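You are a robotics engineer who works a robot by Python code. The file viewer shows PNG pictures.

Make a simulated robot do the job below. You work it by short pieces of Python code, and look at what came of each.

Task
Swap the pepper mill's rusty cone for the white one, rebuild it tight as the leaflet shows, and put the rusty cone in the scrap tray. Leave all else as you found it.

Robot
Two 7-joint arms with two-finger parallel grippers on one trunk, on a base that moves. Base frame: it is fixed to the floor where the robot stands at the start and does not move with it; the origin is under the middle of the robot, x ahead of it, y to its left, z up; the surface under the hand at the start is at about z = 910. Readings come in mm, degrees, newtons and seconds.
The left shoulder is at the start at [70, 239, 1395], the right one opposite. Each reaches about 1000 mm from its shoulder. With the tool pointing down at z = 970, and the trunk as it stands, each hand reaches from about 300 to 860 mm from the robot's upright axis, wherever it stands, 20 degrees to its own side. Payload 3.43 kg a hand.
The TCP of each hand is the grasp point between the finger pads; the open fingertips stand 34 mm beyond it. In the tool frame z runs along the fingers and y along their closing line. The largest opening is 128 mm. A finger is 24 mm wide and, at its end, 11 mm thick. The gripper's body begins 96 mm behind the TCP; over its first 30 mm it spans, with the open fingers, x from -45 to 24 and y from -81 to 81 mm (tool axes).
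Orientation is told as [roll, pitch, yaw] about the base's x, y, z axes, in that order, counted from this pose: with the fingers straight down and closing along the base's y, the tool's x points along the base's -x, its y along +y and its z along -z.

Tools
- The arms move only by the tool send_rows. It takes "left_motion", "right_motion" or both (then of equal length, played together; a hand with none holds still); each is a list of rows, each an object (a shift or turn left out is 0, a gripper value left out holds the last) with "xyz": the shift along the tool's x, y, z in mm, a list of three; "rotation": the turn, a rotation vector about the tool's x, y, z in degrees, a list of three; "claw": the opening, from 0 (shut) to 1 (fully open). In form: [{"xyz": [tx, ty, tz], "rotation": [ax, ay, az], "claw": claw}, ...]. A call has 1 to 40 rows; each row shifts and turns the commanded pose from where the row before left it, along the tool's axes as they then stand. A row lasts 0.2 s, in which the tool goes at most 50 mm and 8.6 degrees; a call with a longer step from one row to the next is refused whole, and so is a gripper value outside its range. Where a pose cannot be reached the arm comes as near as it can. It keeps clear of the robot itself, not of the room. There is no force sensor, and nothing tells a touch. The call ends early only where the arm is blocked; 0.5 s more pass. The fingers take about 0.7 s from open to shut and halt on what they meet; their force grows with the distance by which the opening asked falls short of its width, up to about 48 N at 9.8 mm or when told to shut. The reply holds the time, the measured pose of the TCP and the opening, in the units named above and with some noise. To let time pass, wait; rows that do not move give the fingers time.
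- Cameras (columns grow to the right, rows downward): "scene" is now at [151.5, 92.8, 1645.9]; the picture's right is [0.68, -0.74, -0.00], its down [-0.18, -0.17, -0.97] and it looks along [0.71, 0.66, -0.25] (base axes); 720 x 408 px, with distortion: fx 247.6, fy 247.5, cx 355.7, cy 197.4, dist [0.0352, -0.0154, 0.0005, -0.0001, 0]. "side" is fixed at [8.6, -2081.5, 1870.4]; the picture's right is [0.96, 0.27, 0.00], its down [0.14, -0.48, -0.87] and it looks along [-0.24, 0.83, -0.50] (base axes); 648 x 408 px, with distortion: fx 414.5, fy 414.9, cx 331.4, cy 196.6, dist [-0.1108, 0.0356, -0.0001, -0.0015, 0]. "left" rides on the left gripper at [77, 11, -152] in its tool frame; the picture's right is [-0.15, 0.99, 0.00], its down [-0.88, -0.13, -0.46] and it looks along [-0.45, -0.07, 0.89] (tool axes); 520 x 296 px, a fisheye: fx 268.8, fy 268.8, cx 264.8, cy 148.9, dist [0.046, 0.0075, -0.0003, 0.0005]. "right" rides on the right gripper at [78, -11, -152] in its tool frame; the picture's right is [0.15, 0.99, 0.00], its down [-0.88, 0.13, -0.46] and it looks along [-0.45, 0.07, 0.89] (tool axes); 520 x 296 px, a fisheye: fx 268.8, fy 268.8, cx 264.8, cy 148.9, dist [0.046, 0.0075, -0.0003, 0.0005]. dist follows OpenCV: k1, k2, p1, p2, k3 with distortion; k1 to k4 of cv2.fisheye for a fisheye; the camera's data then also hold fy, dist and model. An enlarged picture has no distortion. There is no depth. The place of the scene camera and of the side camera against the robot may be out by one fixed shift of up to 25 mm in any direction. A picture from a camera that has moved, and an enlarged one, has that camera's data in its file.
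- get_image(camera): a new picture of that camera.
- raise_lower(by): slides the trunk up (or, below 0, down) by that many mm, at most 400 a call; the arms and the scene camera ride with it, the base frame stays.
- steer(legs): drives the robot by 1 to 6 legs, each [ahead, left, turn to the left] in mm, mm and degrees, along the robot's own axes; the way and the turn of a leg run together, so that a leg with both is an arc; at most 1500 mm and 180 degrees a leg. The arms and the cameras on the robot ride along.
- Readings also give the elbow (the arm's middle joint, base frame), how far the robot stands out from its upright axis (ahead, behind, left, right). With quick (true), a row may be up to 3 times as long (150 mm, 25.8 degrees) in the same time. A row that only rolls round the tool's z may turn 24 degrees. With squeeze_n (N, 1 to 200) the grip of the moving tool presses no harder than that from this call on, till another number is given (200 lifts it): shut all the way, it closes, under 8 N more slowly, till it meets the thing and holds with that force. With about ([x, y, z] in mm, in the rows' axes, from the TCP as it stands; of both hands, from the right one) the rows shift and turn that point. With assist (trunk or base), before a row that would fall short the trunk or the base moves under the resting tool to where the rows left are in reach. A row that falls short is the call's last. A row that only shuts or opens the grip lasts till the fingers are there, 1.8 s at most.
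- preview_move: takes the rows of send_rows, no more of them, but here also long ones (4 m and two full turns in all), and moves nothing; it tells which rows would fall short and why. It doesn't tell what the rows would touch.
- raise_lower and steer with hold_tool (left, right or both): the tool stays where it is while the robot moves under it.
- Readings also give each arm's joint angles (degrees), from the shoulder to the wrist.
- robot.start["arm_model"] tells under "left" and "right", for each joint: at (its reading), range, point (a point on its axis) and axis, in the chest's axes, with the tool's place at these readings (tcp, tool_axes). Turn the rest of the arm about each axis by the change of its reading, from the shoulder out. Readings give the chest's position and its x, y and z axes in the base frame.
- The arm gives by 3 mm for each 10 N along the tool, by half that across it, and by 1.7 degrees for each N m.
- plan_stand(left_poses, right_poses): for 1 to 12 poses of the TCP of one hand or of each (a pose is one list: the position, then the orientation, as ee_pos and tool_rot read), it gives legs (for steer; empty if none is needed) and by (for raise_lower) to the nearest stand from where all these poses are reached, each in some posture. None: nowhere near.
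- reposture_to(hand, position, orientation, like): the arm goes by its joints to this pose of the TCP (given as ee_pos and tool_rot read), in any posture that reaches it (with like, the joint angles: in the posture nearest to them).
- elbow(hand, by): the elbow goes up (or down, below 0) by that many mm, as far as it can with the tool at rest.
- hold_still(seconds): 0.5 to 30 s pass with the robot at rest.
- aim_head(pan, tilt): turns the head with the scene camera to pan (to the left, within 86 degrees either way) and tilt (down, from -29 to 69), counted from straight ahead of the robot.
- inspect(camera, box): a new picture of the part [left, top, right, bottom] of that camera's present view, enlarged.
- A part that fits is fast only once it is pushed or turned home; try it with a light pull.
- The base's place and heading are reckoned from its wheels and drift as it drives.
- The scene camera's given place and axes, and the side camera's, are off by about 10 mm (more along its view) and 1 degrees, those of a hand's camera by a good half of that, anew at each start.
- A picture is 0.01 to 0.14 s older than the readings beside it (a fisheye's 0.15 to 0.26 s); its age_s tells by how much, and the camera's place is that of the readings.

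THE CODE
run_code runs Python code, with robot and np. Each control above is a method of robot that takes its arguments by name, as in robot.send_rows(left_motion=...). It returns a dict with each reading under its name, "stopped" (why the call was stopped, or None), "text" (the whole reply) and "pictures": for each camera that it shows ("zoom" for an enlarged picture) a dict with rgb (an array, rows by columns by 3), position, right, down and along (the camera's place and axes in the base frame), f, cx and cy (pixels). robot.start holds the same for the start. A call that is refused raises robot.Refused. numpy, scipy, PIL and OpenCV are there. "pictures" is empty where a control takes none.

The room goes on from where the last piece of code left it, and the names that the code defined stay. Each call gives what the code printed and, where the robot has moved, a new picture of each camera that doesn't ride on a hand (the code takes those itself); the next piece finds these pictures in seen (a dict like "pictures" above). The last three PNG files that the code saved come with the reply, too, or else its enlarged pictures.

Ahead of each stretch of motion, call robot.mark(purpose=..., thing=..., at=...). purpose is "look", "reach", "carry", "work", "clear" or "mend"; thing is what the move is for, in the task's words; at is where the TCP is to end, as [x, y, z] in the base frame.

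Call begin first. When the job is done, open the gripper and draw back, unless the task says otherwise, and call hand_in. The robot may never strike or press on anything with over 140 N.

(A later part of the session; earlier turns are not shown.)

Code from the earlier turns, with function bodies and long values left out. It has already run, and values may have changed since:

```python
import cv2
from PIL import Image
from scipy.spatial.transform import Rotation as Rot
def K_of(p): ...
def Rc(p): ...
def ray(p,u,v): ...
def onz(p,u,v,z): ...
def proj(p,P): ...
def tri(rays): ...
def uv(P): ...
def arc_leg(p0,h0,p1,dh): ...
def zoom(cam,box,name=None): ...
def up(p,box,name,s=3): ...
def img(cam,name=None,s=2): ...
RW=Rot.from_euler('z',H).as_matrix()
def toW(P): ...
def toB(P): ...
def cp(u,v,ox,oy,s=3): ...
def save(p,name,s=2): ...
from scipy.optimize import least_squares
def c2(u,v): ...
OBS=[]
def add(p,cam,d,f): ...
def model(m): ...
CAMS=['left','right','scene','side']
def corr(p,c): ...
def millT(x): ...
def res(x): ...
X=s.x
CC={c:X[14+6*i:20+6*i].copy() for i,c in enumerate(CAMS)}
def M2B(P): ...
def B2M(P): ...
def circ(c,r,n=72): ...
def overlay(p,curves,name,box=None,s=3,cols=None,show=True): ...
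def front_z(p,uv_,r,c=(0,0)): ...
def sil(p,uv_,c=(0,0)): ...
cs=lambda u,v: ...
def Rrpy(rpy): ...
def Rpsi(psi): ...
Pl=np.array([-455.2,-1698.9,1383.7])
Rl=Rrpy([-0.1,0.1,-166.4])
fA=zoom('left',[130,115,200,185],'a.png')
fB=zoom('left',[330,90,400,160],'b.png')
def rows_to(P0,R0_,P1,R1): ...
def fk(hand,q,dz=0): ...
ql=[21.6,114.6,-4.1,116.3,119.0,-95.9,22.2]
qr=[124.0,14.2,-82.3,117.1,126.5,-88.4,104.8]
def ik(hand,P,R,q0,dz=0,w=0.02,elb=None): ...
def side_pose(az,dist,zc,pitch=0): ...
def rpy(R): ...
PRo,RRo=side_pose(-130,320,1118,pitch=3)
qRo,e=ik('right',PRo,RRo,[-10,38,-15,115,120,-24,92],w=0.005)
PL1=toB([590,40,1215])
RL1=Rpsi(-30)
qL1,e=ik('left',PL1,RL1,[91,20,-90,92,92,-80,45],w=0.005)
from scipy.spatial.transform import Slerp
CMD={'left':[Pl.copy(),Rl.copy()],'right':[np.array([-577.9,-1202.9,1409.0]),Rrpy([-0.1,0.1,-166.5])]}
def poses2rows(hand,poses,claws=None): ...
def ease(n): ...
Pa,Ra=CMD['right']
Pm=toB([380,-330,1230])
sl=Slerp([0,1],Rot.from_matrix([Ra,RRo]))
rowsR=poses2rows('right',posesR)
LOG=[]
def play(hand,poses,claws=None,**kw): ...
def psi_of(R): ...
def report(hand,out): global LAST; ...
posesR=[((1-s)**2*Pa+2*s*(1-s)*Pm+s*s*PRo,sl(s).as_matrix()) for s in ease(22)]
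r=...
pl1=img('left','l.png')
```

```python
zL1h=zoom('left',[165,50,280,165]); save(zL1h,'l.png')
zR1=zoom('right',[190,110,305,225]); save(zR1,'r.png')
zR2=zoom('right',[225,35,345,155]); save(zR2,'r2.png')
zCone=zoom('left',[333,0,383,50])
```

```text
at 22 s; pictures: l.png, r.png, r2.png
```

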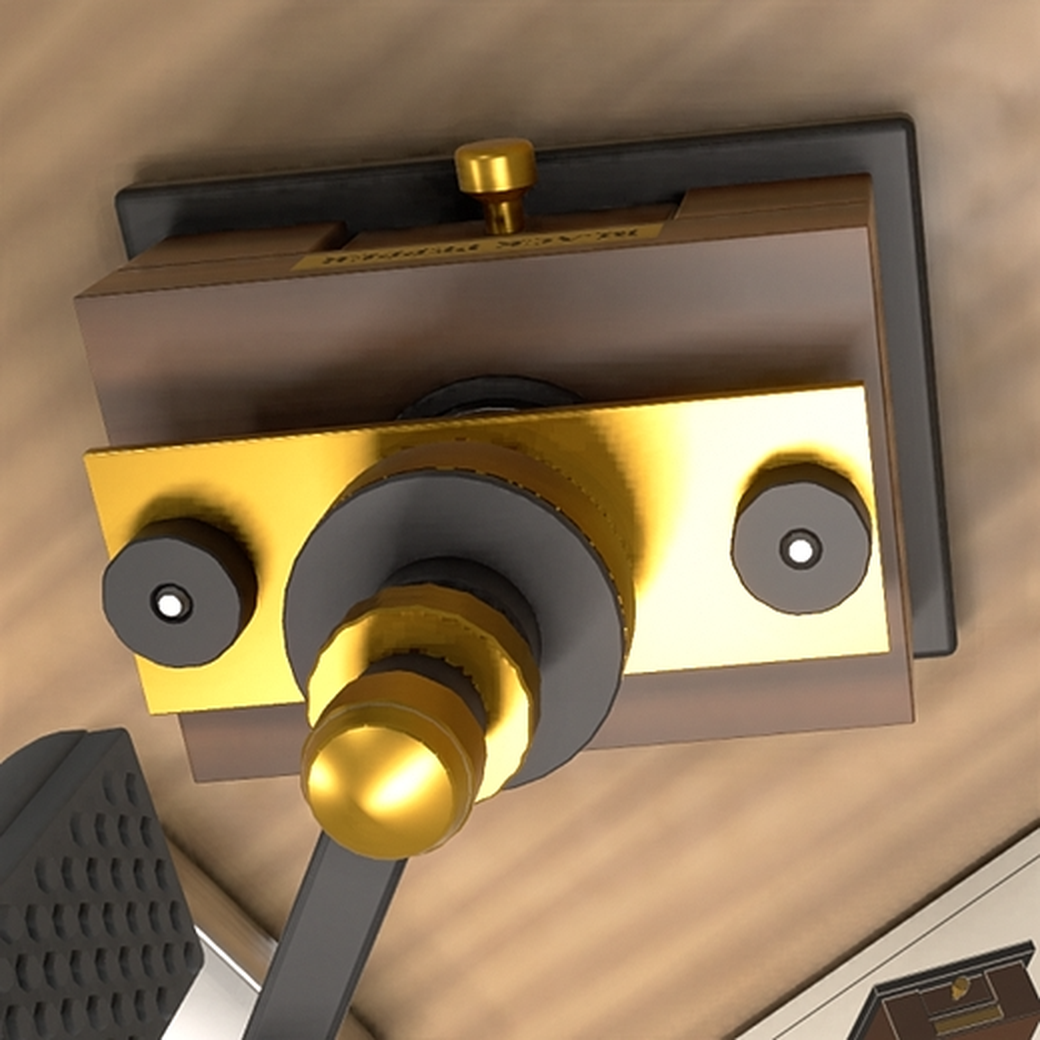

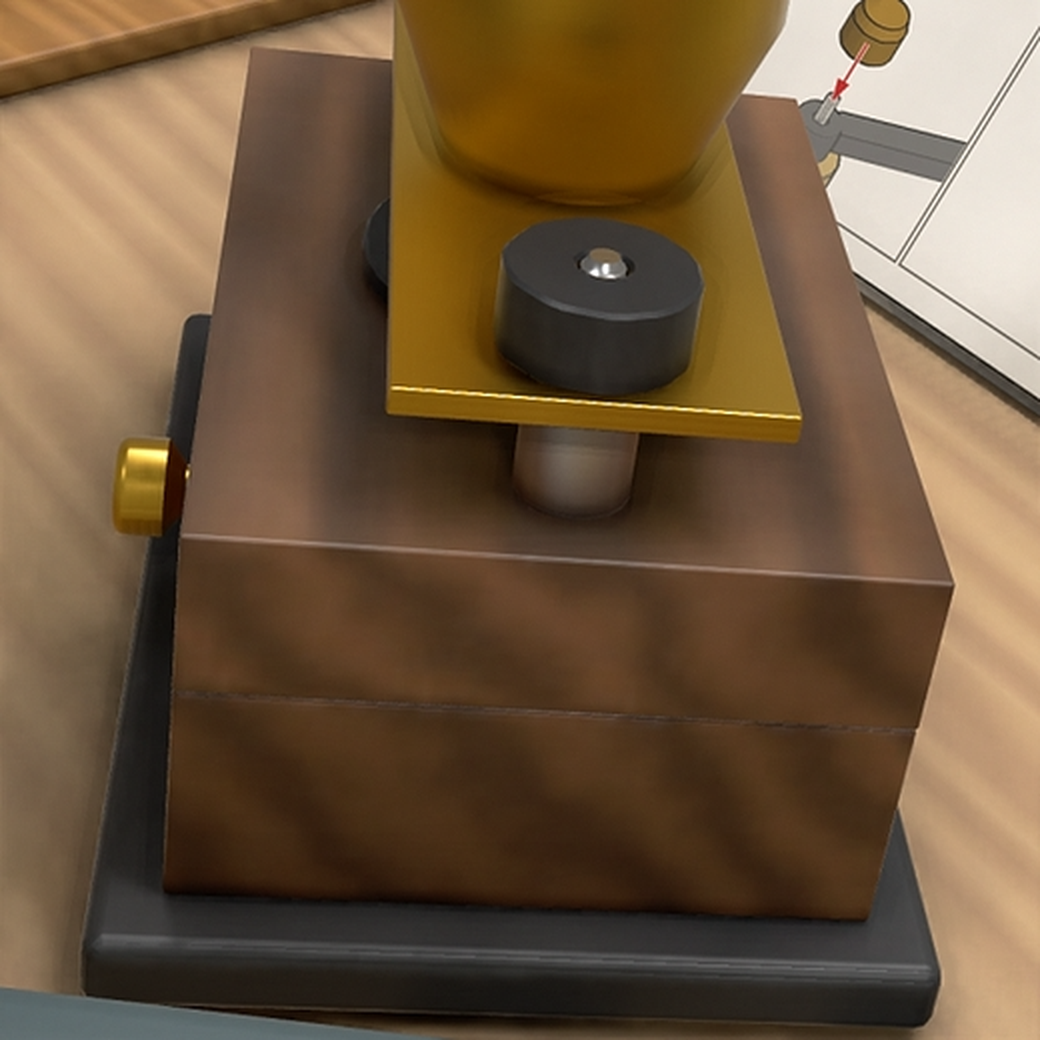

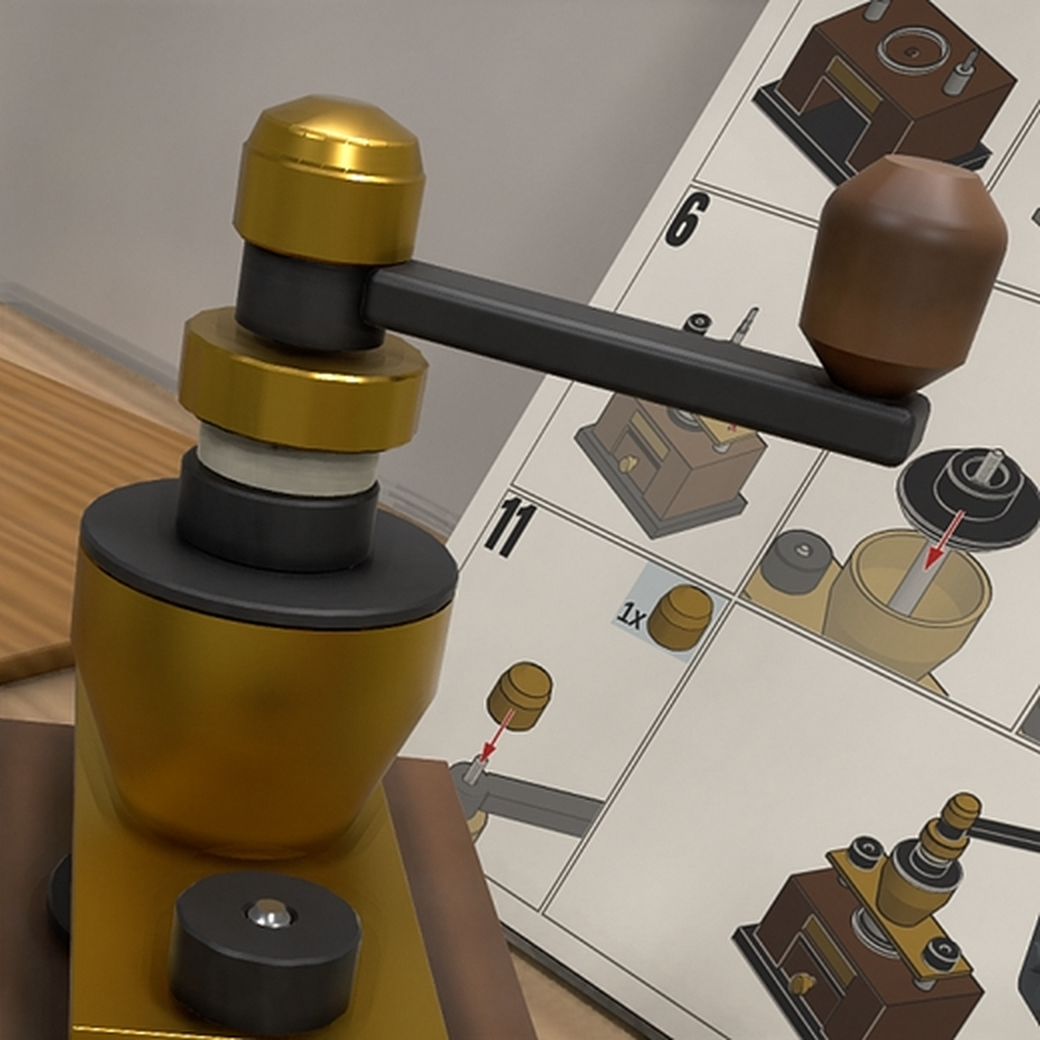

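```python
np.set_printoptions(precision=3,suppress=True,linewidth=160)
S=[]
for i in range(5):
    r=robot.hold_still(seconds=0.5); p=img('left'); P=np.array(r['left_ee_pos']); R=Rrpy(r['left_tool_rot'])
    S.append((P,R,p)); print(P,r['left_tool_rot'],p['position'],Rot.from_matrix(Rc(pl1).T@Rc(p)).as_rotvec(degrees=True),(p['position']-P)@R, r['left_gripper_width'])
print(pl1['position'],zL1h['position'])
print((pl1['position']-CMD['left'][0])@CMD['left'][1]); print(CMD['left'][1].T@Rc(pl1))
```

```text
[ -796.7 -1272.4  1215.3] [0.0, 0.0, 163.7] [ -725.3 -1303.   1368. ] [ 0.019  0.005 -0.013] [  77.118    9.33  -152.7  ] 127.9
[ -796.7 -1272.4  1215.3] [0.0, 0.0, 163.7] [ -725.3 -1303.   1368. ] [ 0.014  0.007 -0.019] [  77.118    9.33  -152.7  ] 127.9
[ -796.6 -1272.4  1215.3] [0.1, 0.0, 163.7] [ -725.3 -1303.   1368. ] [ 0.014  0.006 -0.013] [  77.023    9.625 -152.683] 127.9
[ -796.6 -1272.4  1215.3] [0.0, 0.0, 163.7] [ -725.3 -1303.   1368. ] [ 0.013  0.003 -0.013] [  77.023    9.359 -152.7  ] 127.9
[ -796.6 -1272.4  1215.3] [0.0, 0.0, 163.7] [ -725.3 -1303.   1368. ] [ 0.013  0.003 -0.013] [  77.023    9.359 -152.7  ] 127.9
[ -725.2 -1302.9  1367.9] [ -725.2 -1302.9  1367.9]
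[  77.175   10.214 -152.9  ]
[[-0.144 -0.881 -0.451]
 [ 0.99  -0.128 -0.065]
 [-0.001 -0.455  0.89 ]]
at 25 s; pictures: scene, side
```

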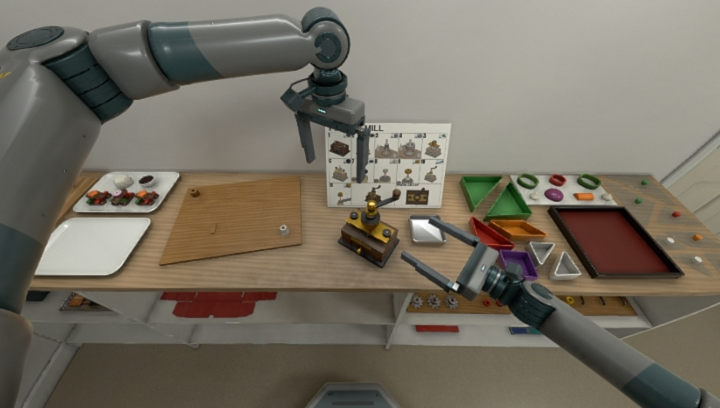

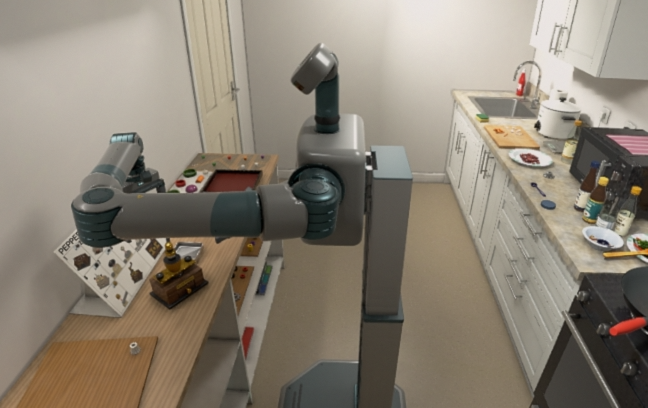

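```python
np.set_printoptions(precision=2,suppress=True,linewidth=160)
PSI={'left':-30.0}
def lin(P0,psi0,P1,psi1,v=35,wv=8.0,n=None,smooth=True):
    k=1.25 if smooth else 1
    n=n or max(1,int(np.ceil(max(np.linalg.norm(P1-P0)*k/v,abs(psi1-psi0)*k/wv))))
    ss=ease(n) if smooth else np.linspace(0,1,n+1)[1:]
    return [(P0+(P1-P0)*s,psi0+(psi1-psi0)*s) for s in ss]
def go(path,claws=None,**kw):
    out=play('left',[(np.array(P,float),Rpsi(a)) for P,a in path],claws,**kw); PSI['left']=path[-1][1]; return out
def cur(): return CMD['left'][0].copy(),PSI['left']
r=go(lin(*cur(),M2B([0,0,235]),-130))
pl2=img('left','l.png')
def zoom_at(cam,p,Ps,name=None,margin=4,minsz=48):
    q=proj(corr(p,CC[cam]),Ps); lo=q.min(0)-margin; hi=q.max(0)+margin; c=(lo+hi)/2; h=max((hi-lo).max(),minsz)/2
    Hh,Ww=p['rgb'].shape[:2]
    z=zoom(cam,[max(0,c[0]-h),max(0,c[1]-h),min(Ww,c[0]+h),min(Hh,c[1]+h)])
    if name: save(z,name)
    return z
boxpts=M2B([[74,49,0],[74,-49,0],[-74,49,0],[-74,-49,0],[71,25,22],[-71,25,22],[71,-25,22],[-71,-25,22]])
zL2h=zoom_at('left',pl2,boxpts,'l2.png')
```

```text
t=28.3 W=[ 585.36  -52.1  1180.3 ] M=[ -0.66   0.38 235.62] err=[0.68 0.34 0.62] rerr=[0.2 0.  0.1] w=127.9 q=[ 91.   9. -88.  90.  91. -92. -49.]
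["left joints allow a turn about the tool's z of: [120.0, -220.0]"]
at 28 s; pictures: scene, side, l.png, l2.png
```

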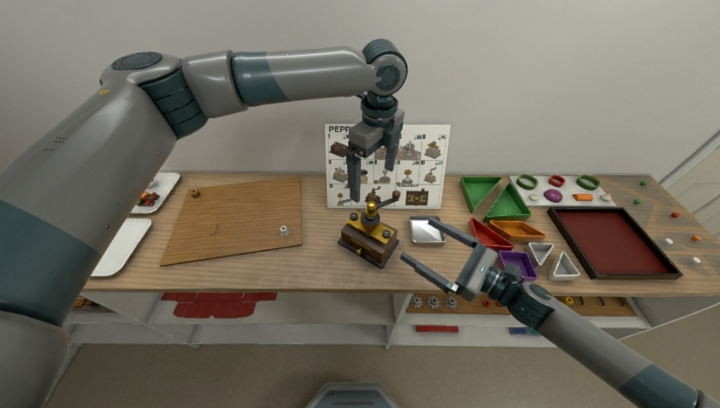

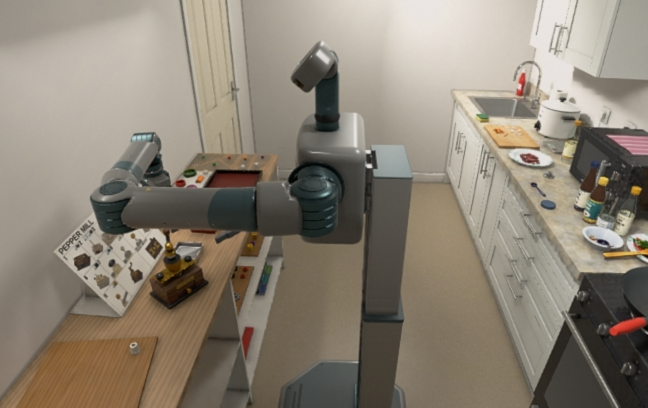

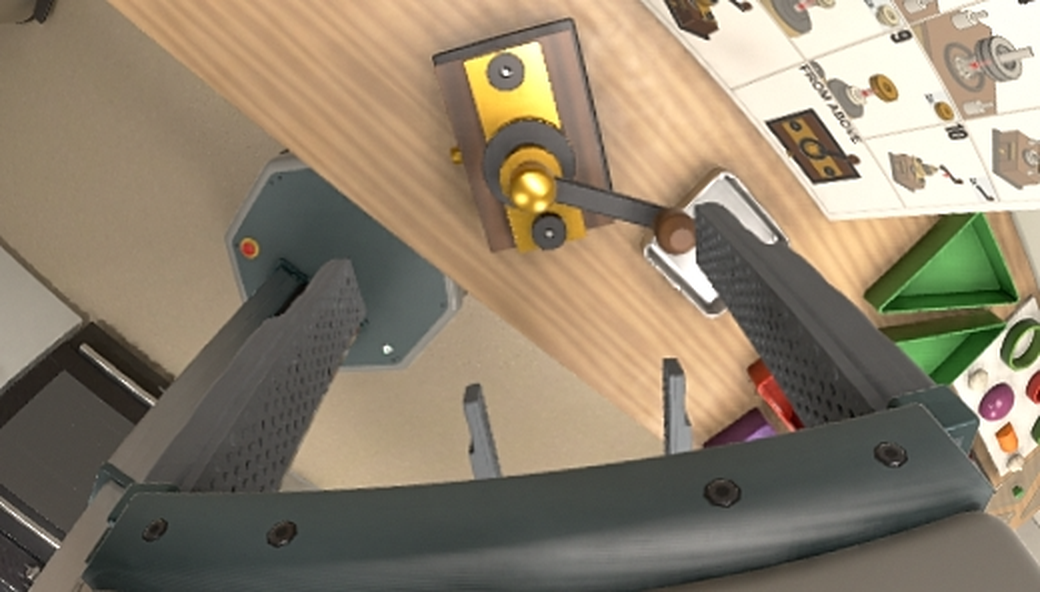

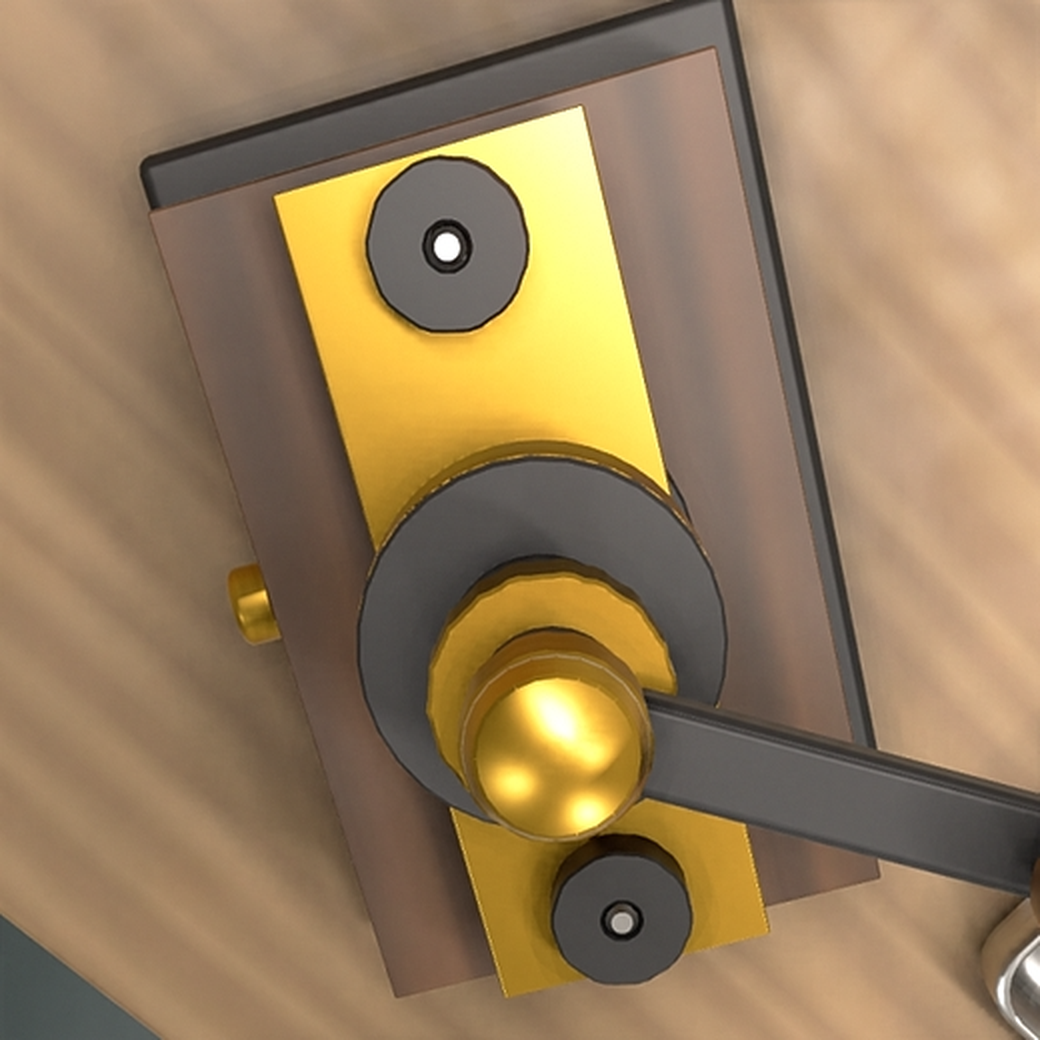

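```python
path=lin(*cur(),M2B([0,0,195]),-240)
r=go(path,list(np.linspace(1,0.75,len(path))))
pl3=img('left','l.png')
zL3h=zoom_at('left',pl3,boxpts,'l2.png')
pr3=img('right'); zR3=zoom('right',[200,0,330,130]); save(zR3,'r.png')
```

```text
t=32.6 W=[ 584.5   -53.13 1140.8 ] M=[  0.68   0.23 196.12] err=[-0.19 -0.69  1.12] rerr=[-0.1 -0.4  0.1] w=96.0 q=[  89.    9.  -91.   90.   89.  -89. -159.]
["left joints allow a turn about the tool's z of: [10.0, -330.0]"]
at 33 s; pictures: scene, side, l.png, l2.png, r.png
```

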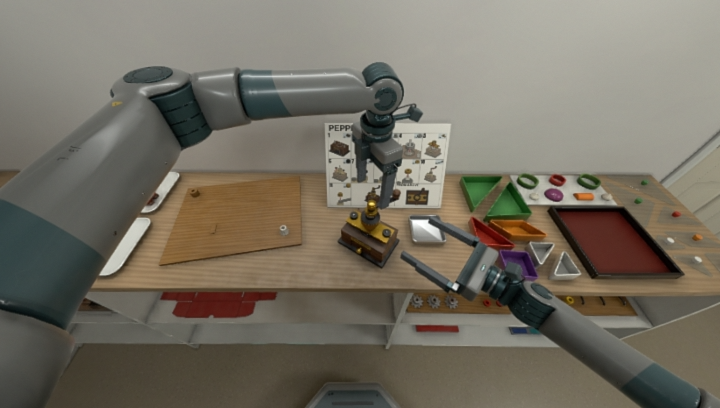

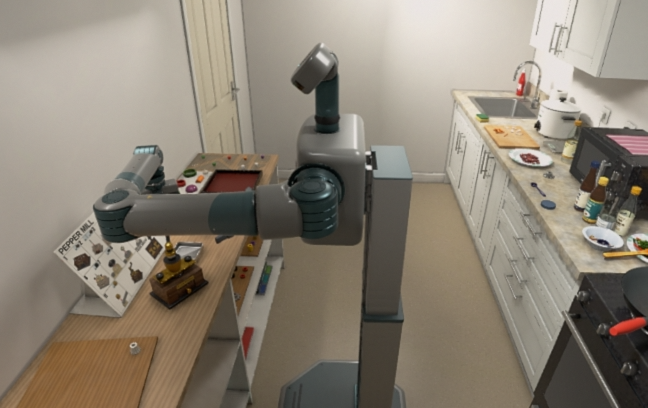

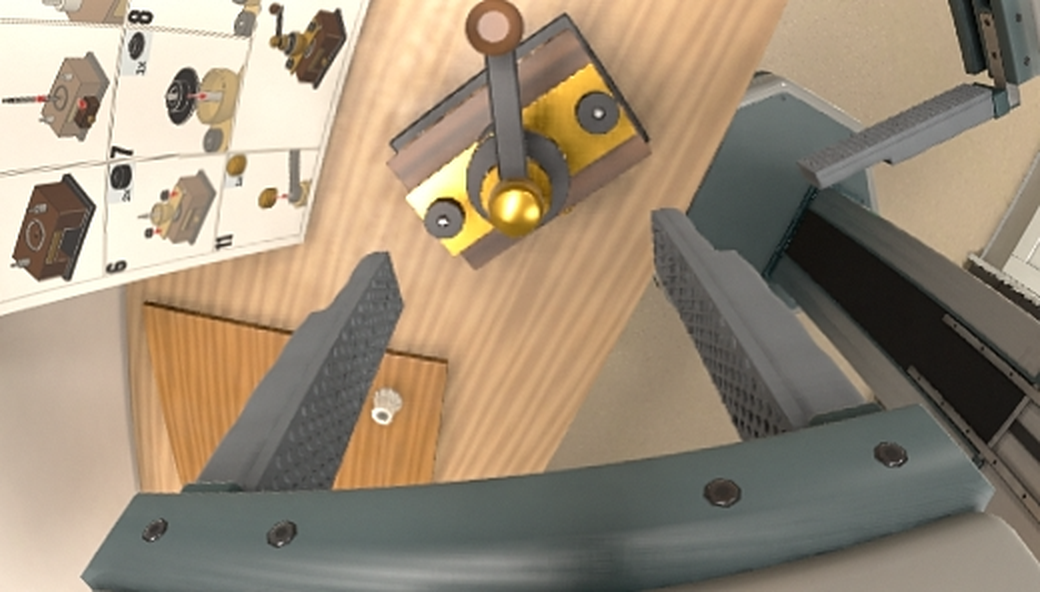

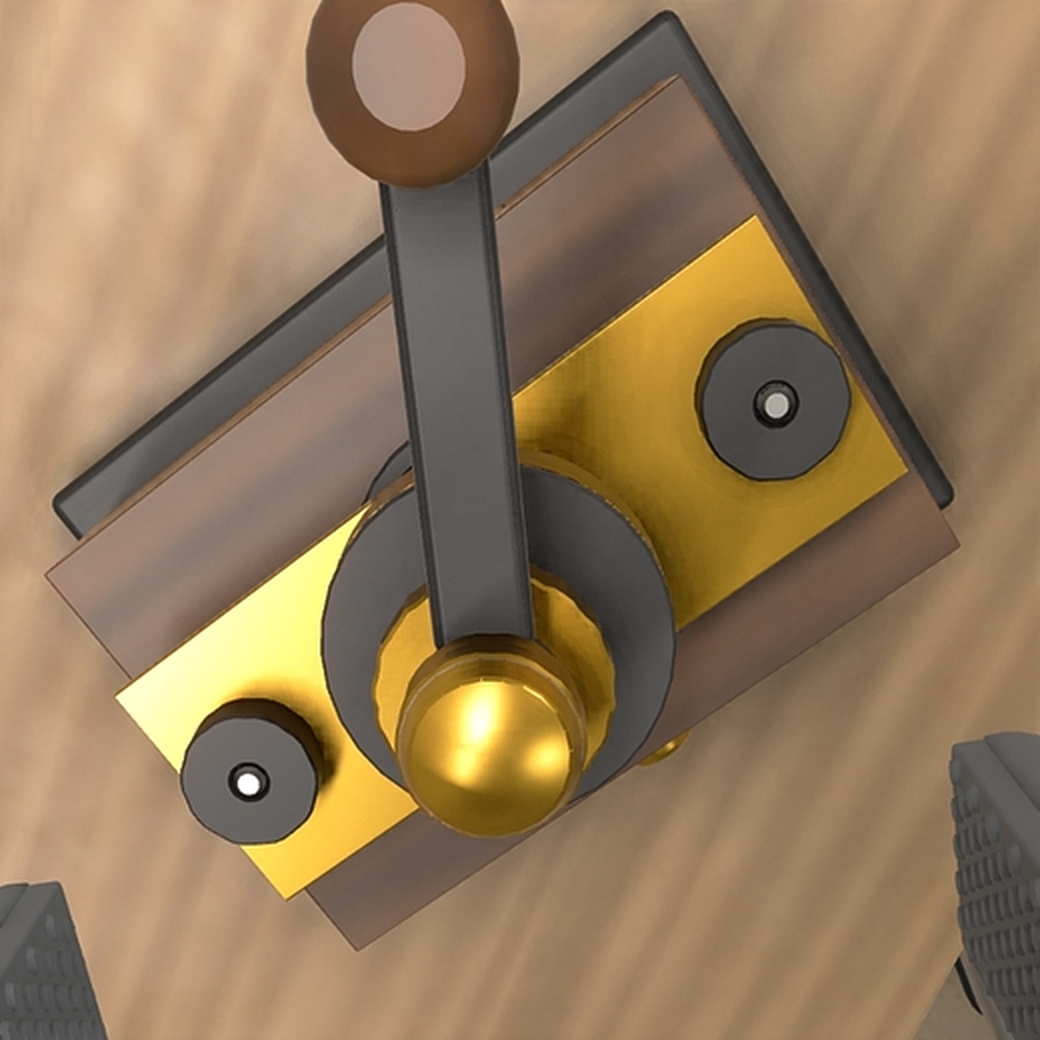

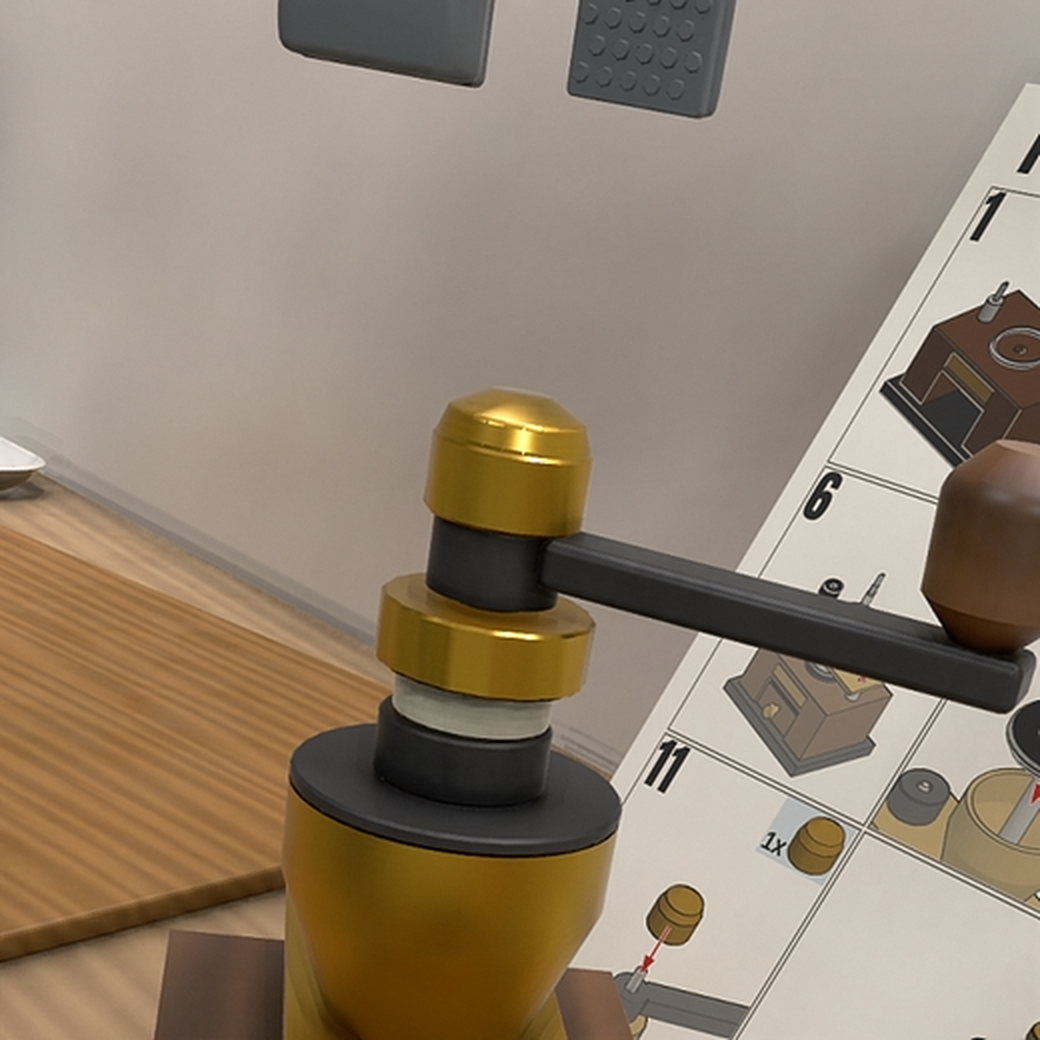

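```python
add(zL1h,'left',dict(studR=(169,605),studL=(800,550),plFR=(84,455),plBR=(151,715),plBL=(889,651),plFL=(863,386),boxFR=(75,298),boxBR=(194,783),boxBL=(914,721),boxFL=(868,225)),c2)
add(zL2h,'left',dict(studL=(447,246),studR=(622,922),plFL=(274,196),plBL=(583,106),plBR=(770,931),plFR=(506,997),boxFL=(149,213),boxBL=(715,47),boxBR=(879,877),boxFR=(396,997)),c2)
add(zL3h,'left',dict(studL=(247,783),studR=(777,404),plBL=(116,696),plFL=(287,900),plBR=(756,215),plFR=(908,470),boxBL=(46,575),boxFL=(359,950),boxFR=(959,545),boxBR=(680,76)),c2)
add(zR1,'right',dict(studR=(605,254),plFR=(387,386),plBR=(802,416),boxFR=(181,535),boxBR=(954,584),boxFL=(251,47),boxBL=(797,98)),c2)
PICS=[]
for p,cam,k,u in OBS:
    if not any(p is q for q,_ in PICS): PICS.append((p,cam))
def res(x):
    o,R=millT(x); D=model(x[4:14]); C={c:x[14+6*i:20+6*i] for i,c in enumerate(CAMS)}
    N=x[38:].reshape(-1,6); out=[]
    cache={id(p):corr(corr(p,N[i]),C[cam]) for i,(p,cam) in enumerate(PICS)}
    for i,(p,cam) in enumerate(PICS):
        ob=[(k,u) for pp,c,k,u in OBS if pp is p]
        out+=list(((proj(cache[id(p)],o+np.array([D[k] for k,u in ob])@R.T)-np.array([u for k,u in ob]))/0.5).ravel())
    for c,sg in zip(CAMS,[(3,.35),(3,.35),(12,.7),(25,1)]): out+=list(C[c][:3]/sg[0])+list(C[c][3:]/sg[1])
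    out+=list((N/np.array([.5,.5,.5,.07,.07,.07])).ravel())
    return np.array(out)
s=least_squares(res,np.r_[X[:38],np.zeros(6*len(PICS))]); X=s.x
print(X[:4],X[4:14]); print(X[14:38].reshape(4,6)); print(X[38:].reshape(-1,6)); rr=res(X)[:2*len(OBS)]*.5; print(np.sqrt(np.mean(rr**2)),np.abs(rr).max())
print(np.sqrt(np.diag(np.linalg.inv(s.jac.T@s.jac)))[:26])
fC=zoom('left',[160,110,210,160]); fD=zoom('left',[305,95,355,145]); save(fC,'a.png'); save(fD,'b.png')
for p,P,R in [(pl1,PL1,RL1),(pl2,LOG[-2][1][0],LOG[-2][1][1]),(pl3,*CMD['left'])]: print((p['position']-P)@R, Rot.from_matrix(R.T@Rc(p)).as_rotvec(degrees=True))
for p,o in [(pl2,LOG[-2][2]),(pl3,LOG[-1][2])]:
    P=np.array(o['left_ee_pos']);R=Rrpy(o['left_tool_rot']); print((p['position']-P)@R, Rot.from_matrix(R.T@Rc(p)).as_rotvec(degrees=True))
```

```text
[ 587.38  -53.78  937.89 -123.95] [ 74.59  49.68  71.74  25.7   22.17  58.03  35.45  35.17  -5.52 -18.92]
[[  0.81   2.04   0.44   0.36   0.27   0.7 ]
 [ -0.64   2.12   6.43  -0.38  -0.16  -0.22]
 [ 10.7    3.48 -15.96   0.     0.15   0.34]
 [  4.21   3.73   0.54   0.37  -0.42   0.07]]
[[ 0.24 -0.05 -0.52 -0.    0.02 -0.02]
 [-0.12  0.07 -0.17 -0.04 -0.05  0.01]
 [ 0.02  0.01 -0.03  0.    0.    0.  ]
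 [ 0.    0.    0.    0.   -0.    0.  ]
 [-0.45 -0.14  1.14  0.   -0.06  0.11]
 [ 0.25 -0.24 -0.37  0.06  0.17 -0.22]
 [ 0.34  0.37 -0.59 -0.01 -0.05  0.13]
 [-0.25  0.11  0.7  -0.01 -0.02  0.01]]
0.4957182697890648 1.672736329054942
[0.39 0.36 0.96 0.1  0.16 0.11 0.15 0.07 0.12 0.13 0.15 0.1  0.23 0.24 0.62 0.81 1.04 0.09 0.08 0.09 0.82 0.92 1.18 0.09 0.09 0.1 ]
[  77.17   10.21 -152.9 ] [-20.08 -23.15  96.23]
[  75.7    11.97 -151.92] [-19.79 -23.47  96.36]
[  79.08   11.67 -151.12] [-20.49 -23.42  96.57]
[  75.03   11.01 -151.34] [-19.96 -23.29  96.31]
[  77.54   11.29 -150.53] [-20.09 -23.19  96.5 ]
at 33 s; pictures: a.png, b.png
```

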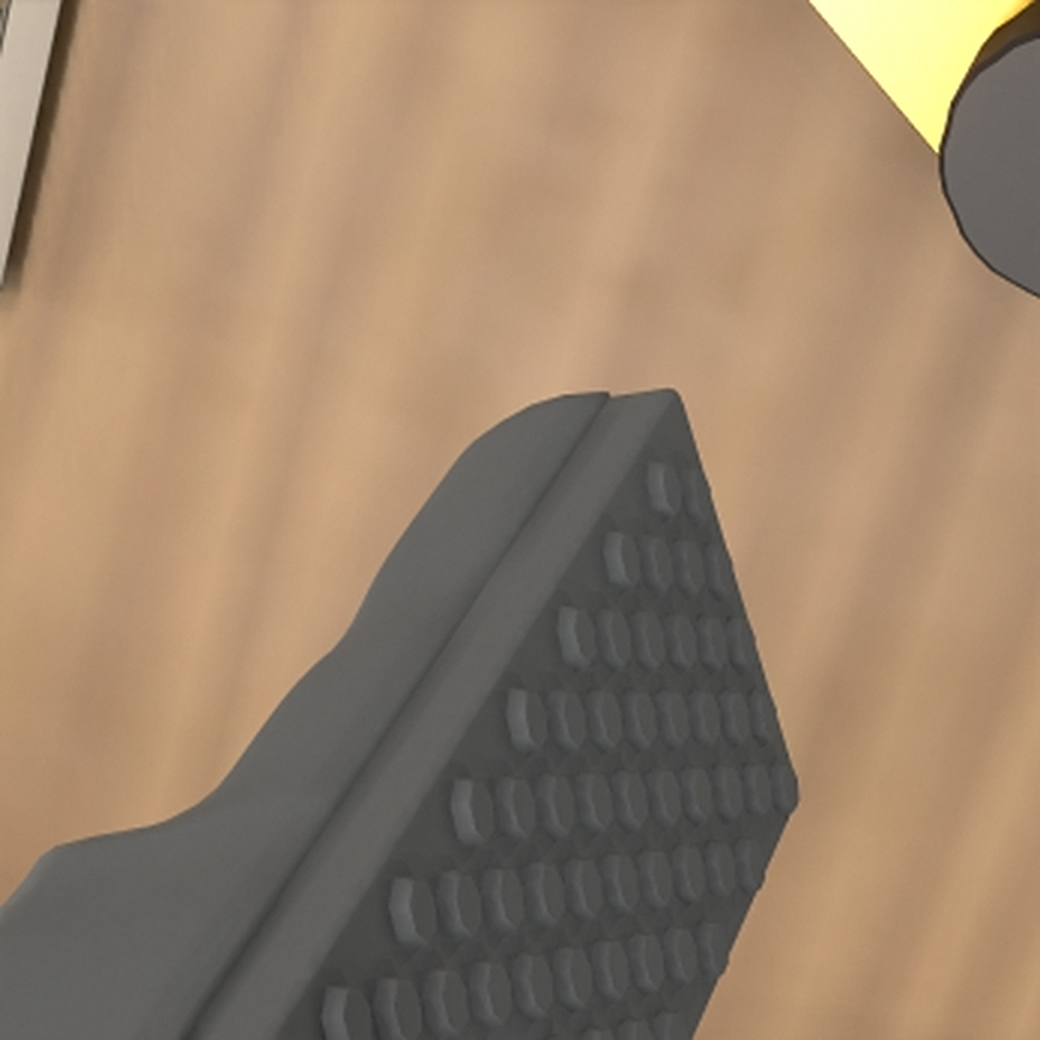

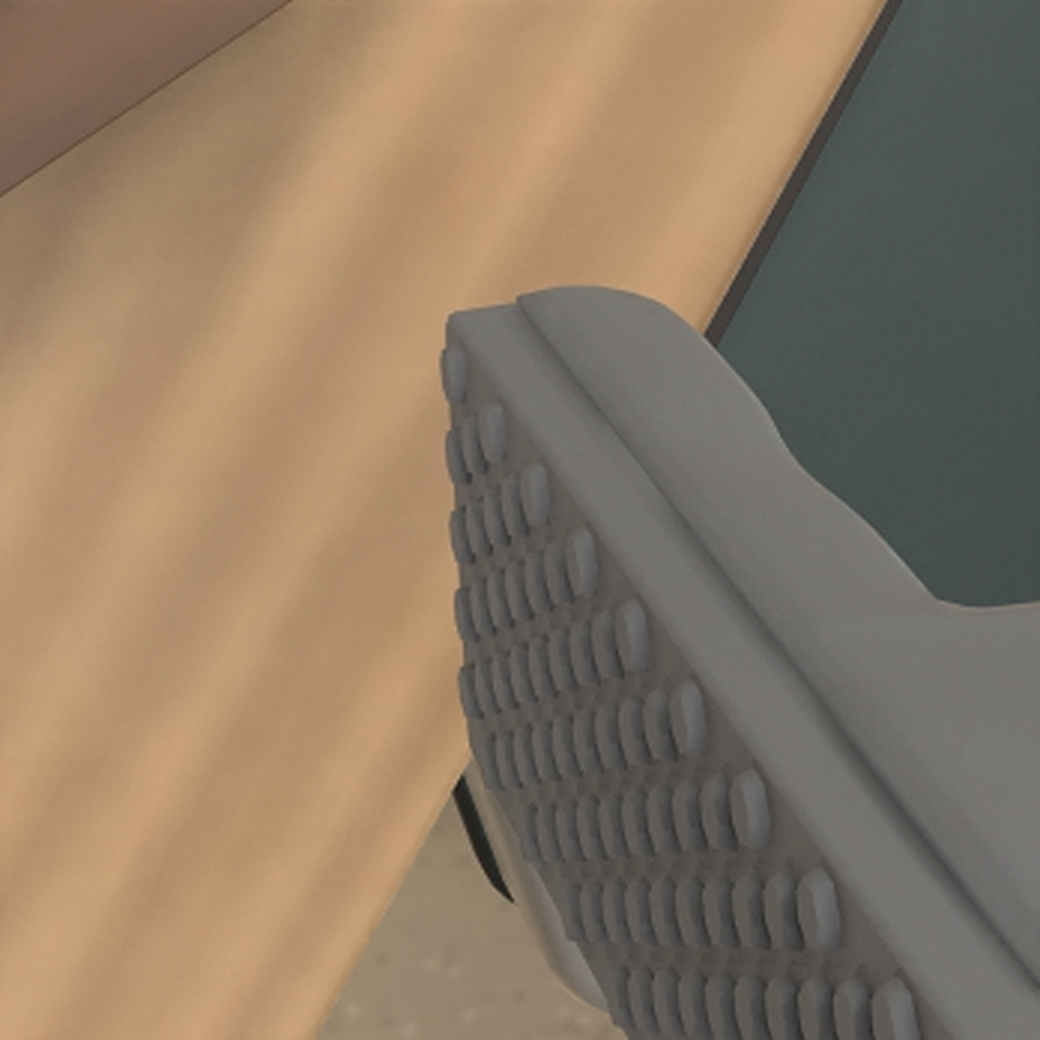

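```python
Rn=Rot.from_rotvec(np.radians([-20.05,-23.22,96.36])).as_matrix()
nom=dict(position=np.array([77,11,-152.]),right=Rn[:,0],down=Rn[:,1],along=Rn[:,2])
def withpose(p,pos,R):
    q=dict(p); q['position']=np.array(pos,float); q['right'],q['down'],q['along']=R.T; return q
m0=corr(nom,X[14:20]); print(m0['position'],Rot.from_matrix(Rc(m0)).as_rotvec(degrees=True))
FO=[(fA,127.9,-1,(687,236),(808,602)),(fB,127.9,1,(242,241),(247,630)),(fC,96,-1,(679,387),(800,799)),(fD,96,1,(447,313),(472,757))]
FL=[(fA,127.9,-1,-1,(557,1039)),(fB,127.9,1,-1,(548,1039)),(fC,96,-1,-1,(694,1039)),(fD,96,1,-1,(628,1039))]
def resf(y,pri=1):
    m=corr(m0,y[:6]); hw,dl=y[6:8]; out=[]
    for p,w,sg,a,b in FO:
        q=withpose(p,m['position'],Rc(m))
        out+=list(((proj(q,[[hw,sg*(w/2+dl),34],[-hw,sg*(w/2+dl),34]])-np.array([c2(*a),c2(*b)]))/0.8).ravel())
    out+=list(y[:3]/1.5*pri)+list(y[3:6]/0.12*pri)+[(hw-12)/.5,(dl-.3)/.5]
    return np.array(out)
s=least_squares(resf,np.r_[np.zeros(6),12,.3]); print(s.x,s.fun)
mt=corr(m0,s.x[:6]); print(mt['position'],Rot.from_matrix(Rc(mt)).as_rotvec(degrees=True))
for p,w,sg,sx,a in FL:
    q=withpose(p,mt['position'],Rc(mt)); o,d=ray(q,*c2(*a)); print(o+d*(sg*(w/2+s.x[7])-o[1])/d[1])
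for p,w,sg,a,b in FO:
    q=withpose(p,m0['position'],Rc(m0)); print(onz(q,*c2(*a),34),onz(q,*c2(*b),34))
```

```text
[  74.89   11.51 -152.54] [-20.19 -22.62  97.03]
[ 0.6  -2.06  3.56  0.08  0.02  0.06 11.83  0.63] [-0.51  0.28  1.18  0.37 -0.47  0.99  0.04  2.88 -0.77 -0.36  0.3  -0.27  0.5  -0.47 -0.16 -3.    0.4  -1.37  2.37  0.64  0.15  0.46 -0.34  0.65]
[  75.02   12.18 -148.44] [-20.16 -22.54  97.09]
[-11.45 -64.58 -10.65]
[-12.15  64.58 -12.69]
[-11.64 -48.63   9.19]
[-12.17  48.63   3.11]
[  9.96 -67.11  34.  ] [-14.23 -67.26  34.  ]
[10.16 65.01 34.  ] [-13.84  64.99  34.  ]
[  9.91 -50.78  34.  ] [-14.29 -50.86  34.  ]
[10.02 48.62 34.  ] [-14.44  48.68  34.  ]
at 33 s; pictures: none, as the robot has not moved
```

```python
MD=model(X[4:14]); MTp=mt['position'].copy(); MTR=Rc(mt)
MO,MR=millT(X); CC={c:X[14+6*i:20+6*i].copy() for i,c in enumerate(CAMS)}
def inM(p,cam):
    q=corr(p,CC[cam]); return withpose(p,B2M(q['position']),MR.T@Rc(q))
def pnp(p,cam,pts,uvs):
    q0=inM(p,cam)
    f=lambda c:np.r_[((proj(corr(q0,c),pts)-uvs)/0.5).ravel(),c[:3]/5,c[3:]/1.0]
    s=least_squares(f,np.zeros(6)); return corr(q0,s.x),np.sqrt(np.mean(s.fun[:-6]**2))*.5
def tool_from_cam(q):
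    R=Rc(q)@MTR.T; return q['position']-R@MTp,R
for p,Pc,Rcm,rd in [(zL1h,PL1,RL1,dict(left_ee_pos=[-796.5,-1272.3,1215.2],left_tool_rot=[0.1,0,163.7])),(zL2h,*LOG[-2][1],LOG[-2][2]),(zL3h,*LOG[-1][1],LOG[-1][2])]:
    ob=[(k,u) for pp,c,k,u in OBS if pp is p]
    q,e=pnp(p,'left',np.array([MD[k] for k,u in ob]),np.array([u for k,u in ob])); P,R=tool_from_cam(q)
    print(round(e,2),'vis',P,rpy(R),'| cmd',B2M(Pc),rpy(MR.T@Rcm),'| read',B2M(rd['left_ee_pos']),rpy(MR.T@Rrpy(rd['left_tool_rot'])))
    print('    vis-cmd',P-B2M(Pc),' vis-read',P-B2M(rd['left_ee_pos']))
ob=[(k,u) for pp,c,k,u in OBS if pp is zR1]
qR1,e=pnp(zR1,'right',np.array([MD[k] for k,u in ob]),np.array([u for k,u in ob])); print(e,qR1['position'],inM(zR1,'right')['position'])
qR2=withpose(zR2,qR1['position'],Rc(qR1))
ST={'cap':(12.9,112.5,123),'hub':(10.6,101,112),'nut':(17.6,87.5,96.5),'wh':(12.8,79,86),'boss':(14,68,78),'lid':(28.3,64,65),'hop':(28.8,52,63)}
cv=[]
for k,(r_,a,b) in ST.items(): cv+=[circ([0,0,a],r_),circ([0,0,b],r_)]
overlay(qR2,cv,'o.png',box=(20,30,260,330),s=4,cols=[[(255,0,0),(0,255,0),(0,200,255)][(i//2)%3] for i in range(len(cv))]);
```

```text
0.35 vis [-77.67 -49.25 280.39] [-0.11 -0.03 93.94] | cmd [-79.25 -50.2  277.11] [ 0.    0.   93.95] | read [-80.23 -50.4  277.31] [ 0.1   0.   94.05]
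    vis-cmd [1.58 0.95 3.28]  vis-read [2.56 1.16 3.08]
0.18 vis [  1.68  -3.62 246.18] [-0.13  0.06 -5.72] | cmd [  0.4   -2.98 241.78] [ 0.    0.   -6.05] | read [ -0.26  -2.61 242.41] [-0.2   0.   -6.15]
    vis-cmd [ 1.28 -0.63  4.39]  vis-read [ 1.94 -1.01  3.77]
0.34 vis [  1.47  -3.19 206.41] [  -0.11   -0.36 -116.44] | cmd [  0.4   -2.98 201.78] [   0.      0.   -116.05] | read [  1.07  -2.75 202.91] [   0.1    -0.4  -116.15]
    vis-cmd [ 1.08 -0.2   4.62]  vis-read [ 0.4  -0.43  3.5 ]
0.41561306974738754 [314.71 -35.8  173.52] [315.58 -35.74 174.32]
at 33 s; pictures: o.png
```

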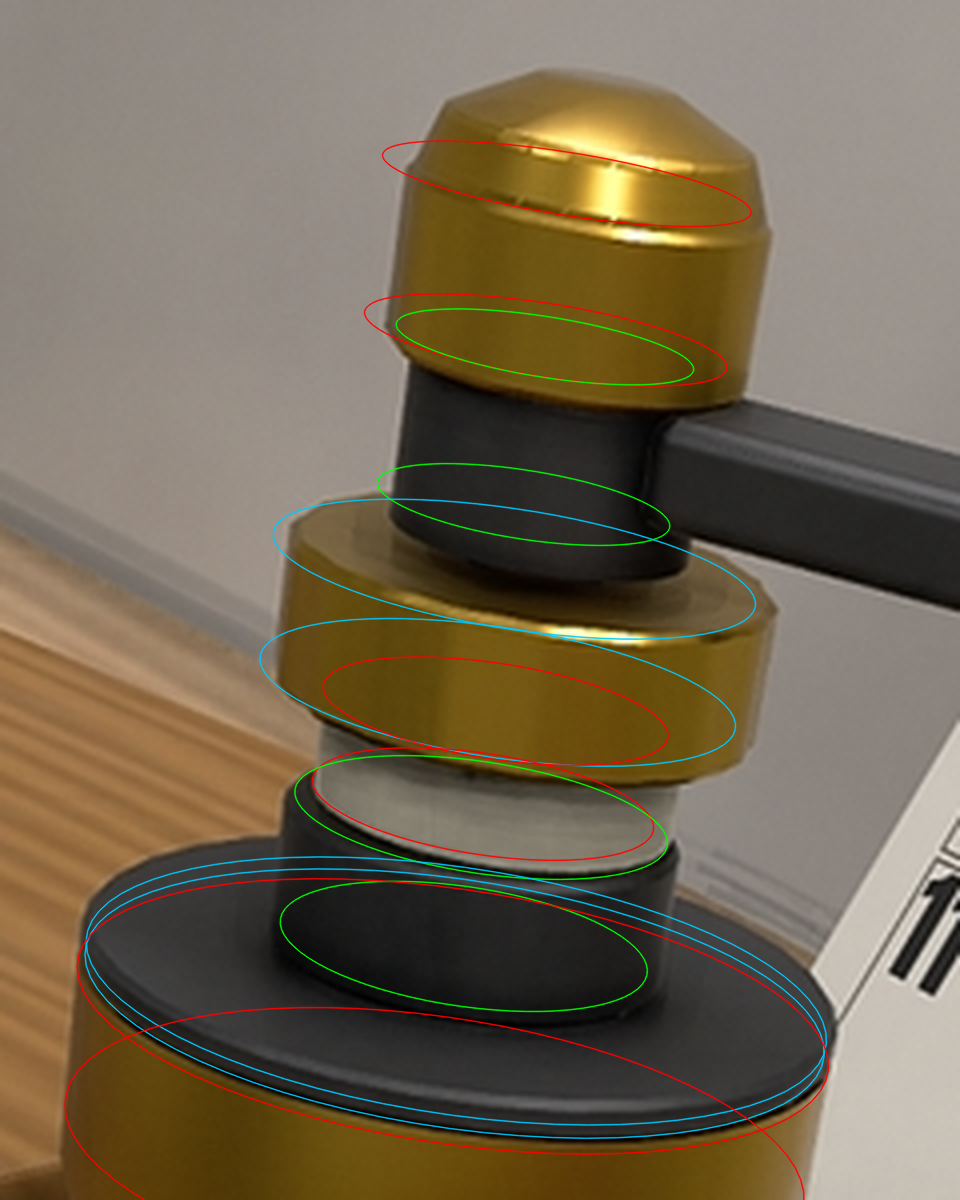

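```python
from scipy.ndimage import map_coordinates, gaussian_filter
from scipy.optimize import minimize
MO_cam=MO.copy(); MO=MO_cam-MR@np.array([1.15,-0.3,4.5]); print(toW(MO))
def rect(q,c,z,half=20,ppm=12,circles=(),label=None):
    n=int(2*half*ppm); g=(np.arange(n)+.5)/ppm-half
    xx,yy=np.meshgrid(c[0]+g,c[1]-g); P=np.stack([xx.ravel(),yy.ravel(),np.full(n*n,z)],1)
    u=proj(q,P).astype(np.float32).reshape(n,n,2)
    im=cv2.remap(np.ascontiguousarray(q['rgb']),u[...,0],u[...,1],cv2.INTER_CUBIC)
    for k,(cx,cy,r_) in enumerate(circles):
        a=np.linspace(0,2*np.pi,37)[:-1]
        for aa in a:
            cv2.circle(im,(int(round(((cx+r_*np.cos(aa)-c[0]+half)*ppm-.5)*16)),int(round(((c[1]+half-cy-r_*np.sin(aa))*ppm-.5)*16))),16,[(255,0,0),(0,255,0),(0,200,255)][k%3],-1,cv2.LINE_AA,4)
    cv2.drawMarker(im,(n//2,n//2),(0,255,255),cv2.MARKER_CROSS,14,1)
    if label: cv2.putText(im,label,(5,18),0,.55,(255,255,0),1,cv2.LINE_AA)
    return im
def fitc(q,c,z,r0,tol=1.5,rtol=0.5,arc=(0,360),d=None):
    im=gaussian_filter(q['rgb'].astype(float),(0.7,0.7,0)); a=np.radians(np.linspace(arc[0],arc[1],90,endpoint=False)); e=np.stack([np.cos(a),np.sin(a)],1)
    if d is None: d=np.linalg.norm(q['position']-np.r_[c[:2],z])/q['f']*0.9
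    Rq=Rc(q); pos=q['position']
    def smp(xy):
        cc=(np.concatenate([xy,np.full(xy.shape[:-1]+(1,),z)],-1)-pos)@Rq
        u=cc[...,0]/cc[...,2]*q['f']+q['cx']; v=cc[...,1]/cc[...,2]*q['f']+q['cy']
        return np.stack([map_coordinates(im[...,k],[v,u],order=1,mode='nearest') for k in range(3)],-1)
    def sc(V):
        V=np.atleast_2d(V); c_=V[:,None,:2]; r_=V[:,None,2:3]
        g=np.linalg.norm(smp(c_+(r_+d)*e)-smp(c_+(r_-d)*e),axis=-1); return np.sqrt(g).mean(1)
    st=max(d*0.8,tol/14); g=np.arange(-tol,tol+1e-6,st); gr=np.arange(-rtol,rtol+1e-6,max(d*.8,rtol/4)) if rtol>0 else np.array([0.])
    V=np.array([[c[0]+i,c[1]+j,r0+k] for i in g for j in g for k in gr]); v=V[np.argmax(sc(V))]
    if rtol>0: o=minimize(lambda x:-sc(x)[0],v,method='Nelder-Mead',options=dict(initial_simplex=v+np.r_[np.zeros((1,3)),np.eye(3)*d],xatol=.01,fatol=1e-3)); return o.x
    o=minimize(lambda x:-sc(np.r_[x,r0])[0],v[:2],method='Nelder-Mead',options=dict(initial_simplex=v[:2]+np.r_[np.zeros((1,2)),np.eye(2)*d],xatol=.01,fatol=1e-3)); return np.r_[o.x,r0]
def montage(ims,name='o.png',cols=3):
    h=max(i.shape[0] for i in ims); w=max(i.shape[1] for i in ims); rows=(len(ims)+cols-1)//cols
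    out=np.zeros((rows*h,min(cols,len(ims))*w,3),np.uint8)
    for k,i in enumerate(ims): out[k//cols*h:k//cols*h+i.shape[0],k%cols*w:k%cols*w+i.shape[1]]=i
    Image.fromarray(out).save(name)
def inMc(p,cam):
    q=corr(p,CC[cam]); return withpose(p,(q['position']-MO_cam)@MR,MR.T@Rc(q))
inM=inMc
QS=[]
for p in (zL1h,zL2h,zL3h):
    ob=[(k,u) for pp,c,k,u in OBS if pp is p]
    QS.append(pnp(p,'left',np.array([MD[k] for k,u in ob]),np.array([u for k,u in ob]))[0])
ims=[]
for q in QS:
    f=fitc(q,(0,0),122,12.6,tol=2.5); print('cap',f); ims.append(rect(q,(0,0),122,18,12,[f]))
for q in QS:
    f=fitc(q,(0,0),66,28.6,tol=2); print('lid',f); ims.append(rect(q,(0,0),66,36,6,[f]))
for sx in (-1,1):
  for q in QS: print('nut',sx,fitc(q,(58*sx,0),33,12.6,tol=1.5))
montage(ims)
```

```text
[588.27 -52.99 933.39]
cap [-2.15 -2.53 12.41]
cap [ 1.05  1.17 12.73]
cap [ 0.07  1.21 12.96]
lid [ 0.58  0.93 28.77]
lid [ 0.29 -0.2  29.02]
lid [-0.25 -0.24 29.1 ]
nut -1 [-57.72   0.76  12.64]
nut -1 [-57.98  -0.15  12.99]
nut -1 [-58.84  -0.23  12.68]
nut 1 [58.67  0.55 12.62]
nut 1 [58.72  0.04 12.58]
nut 1 [57.92 -0.63 12.71]
at 33 s; pictures: o.png
```

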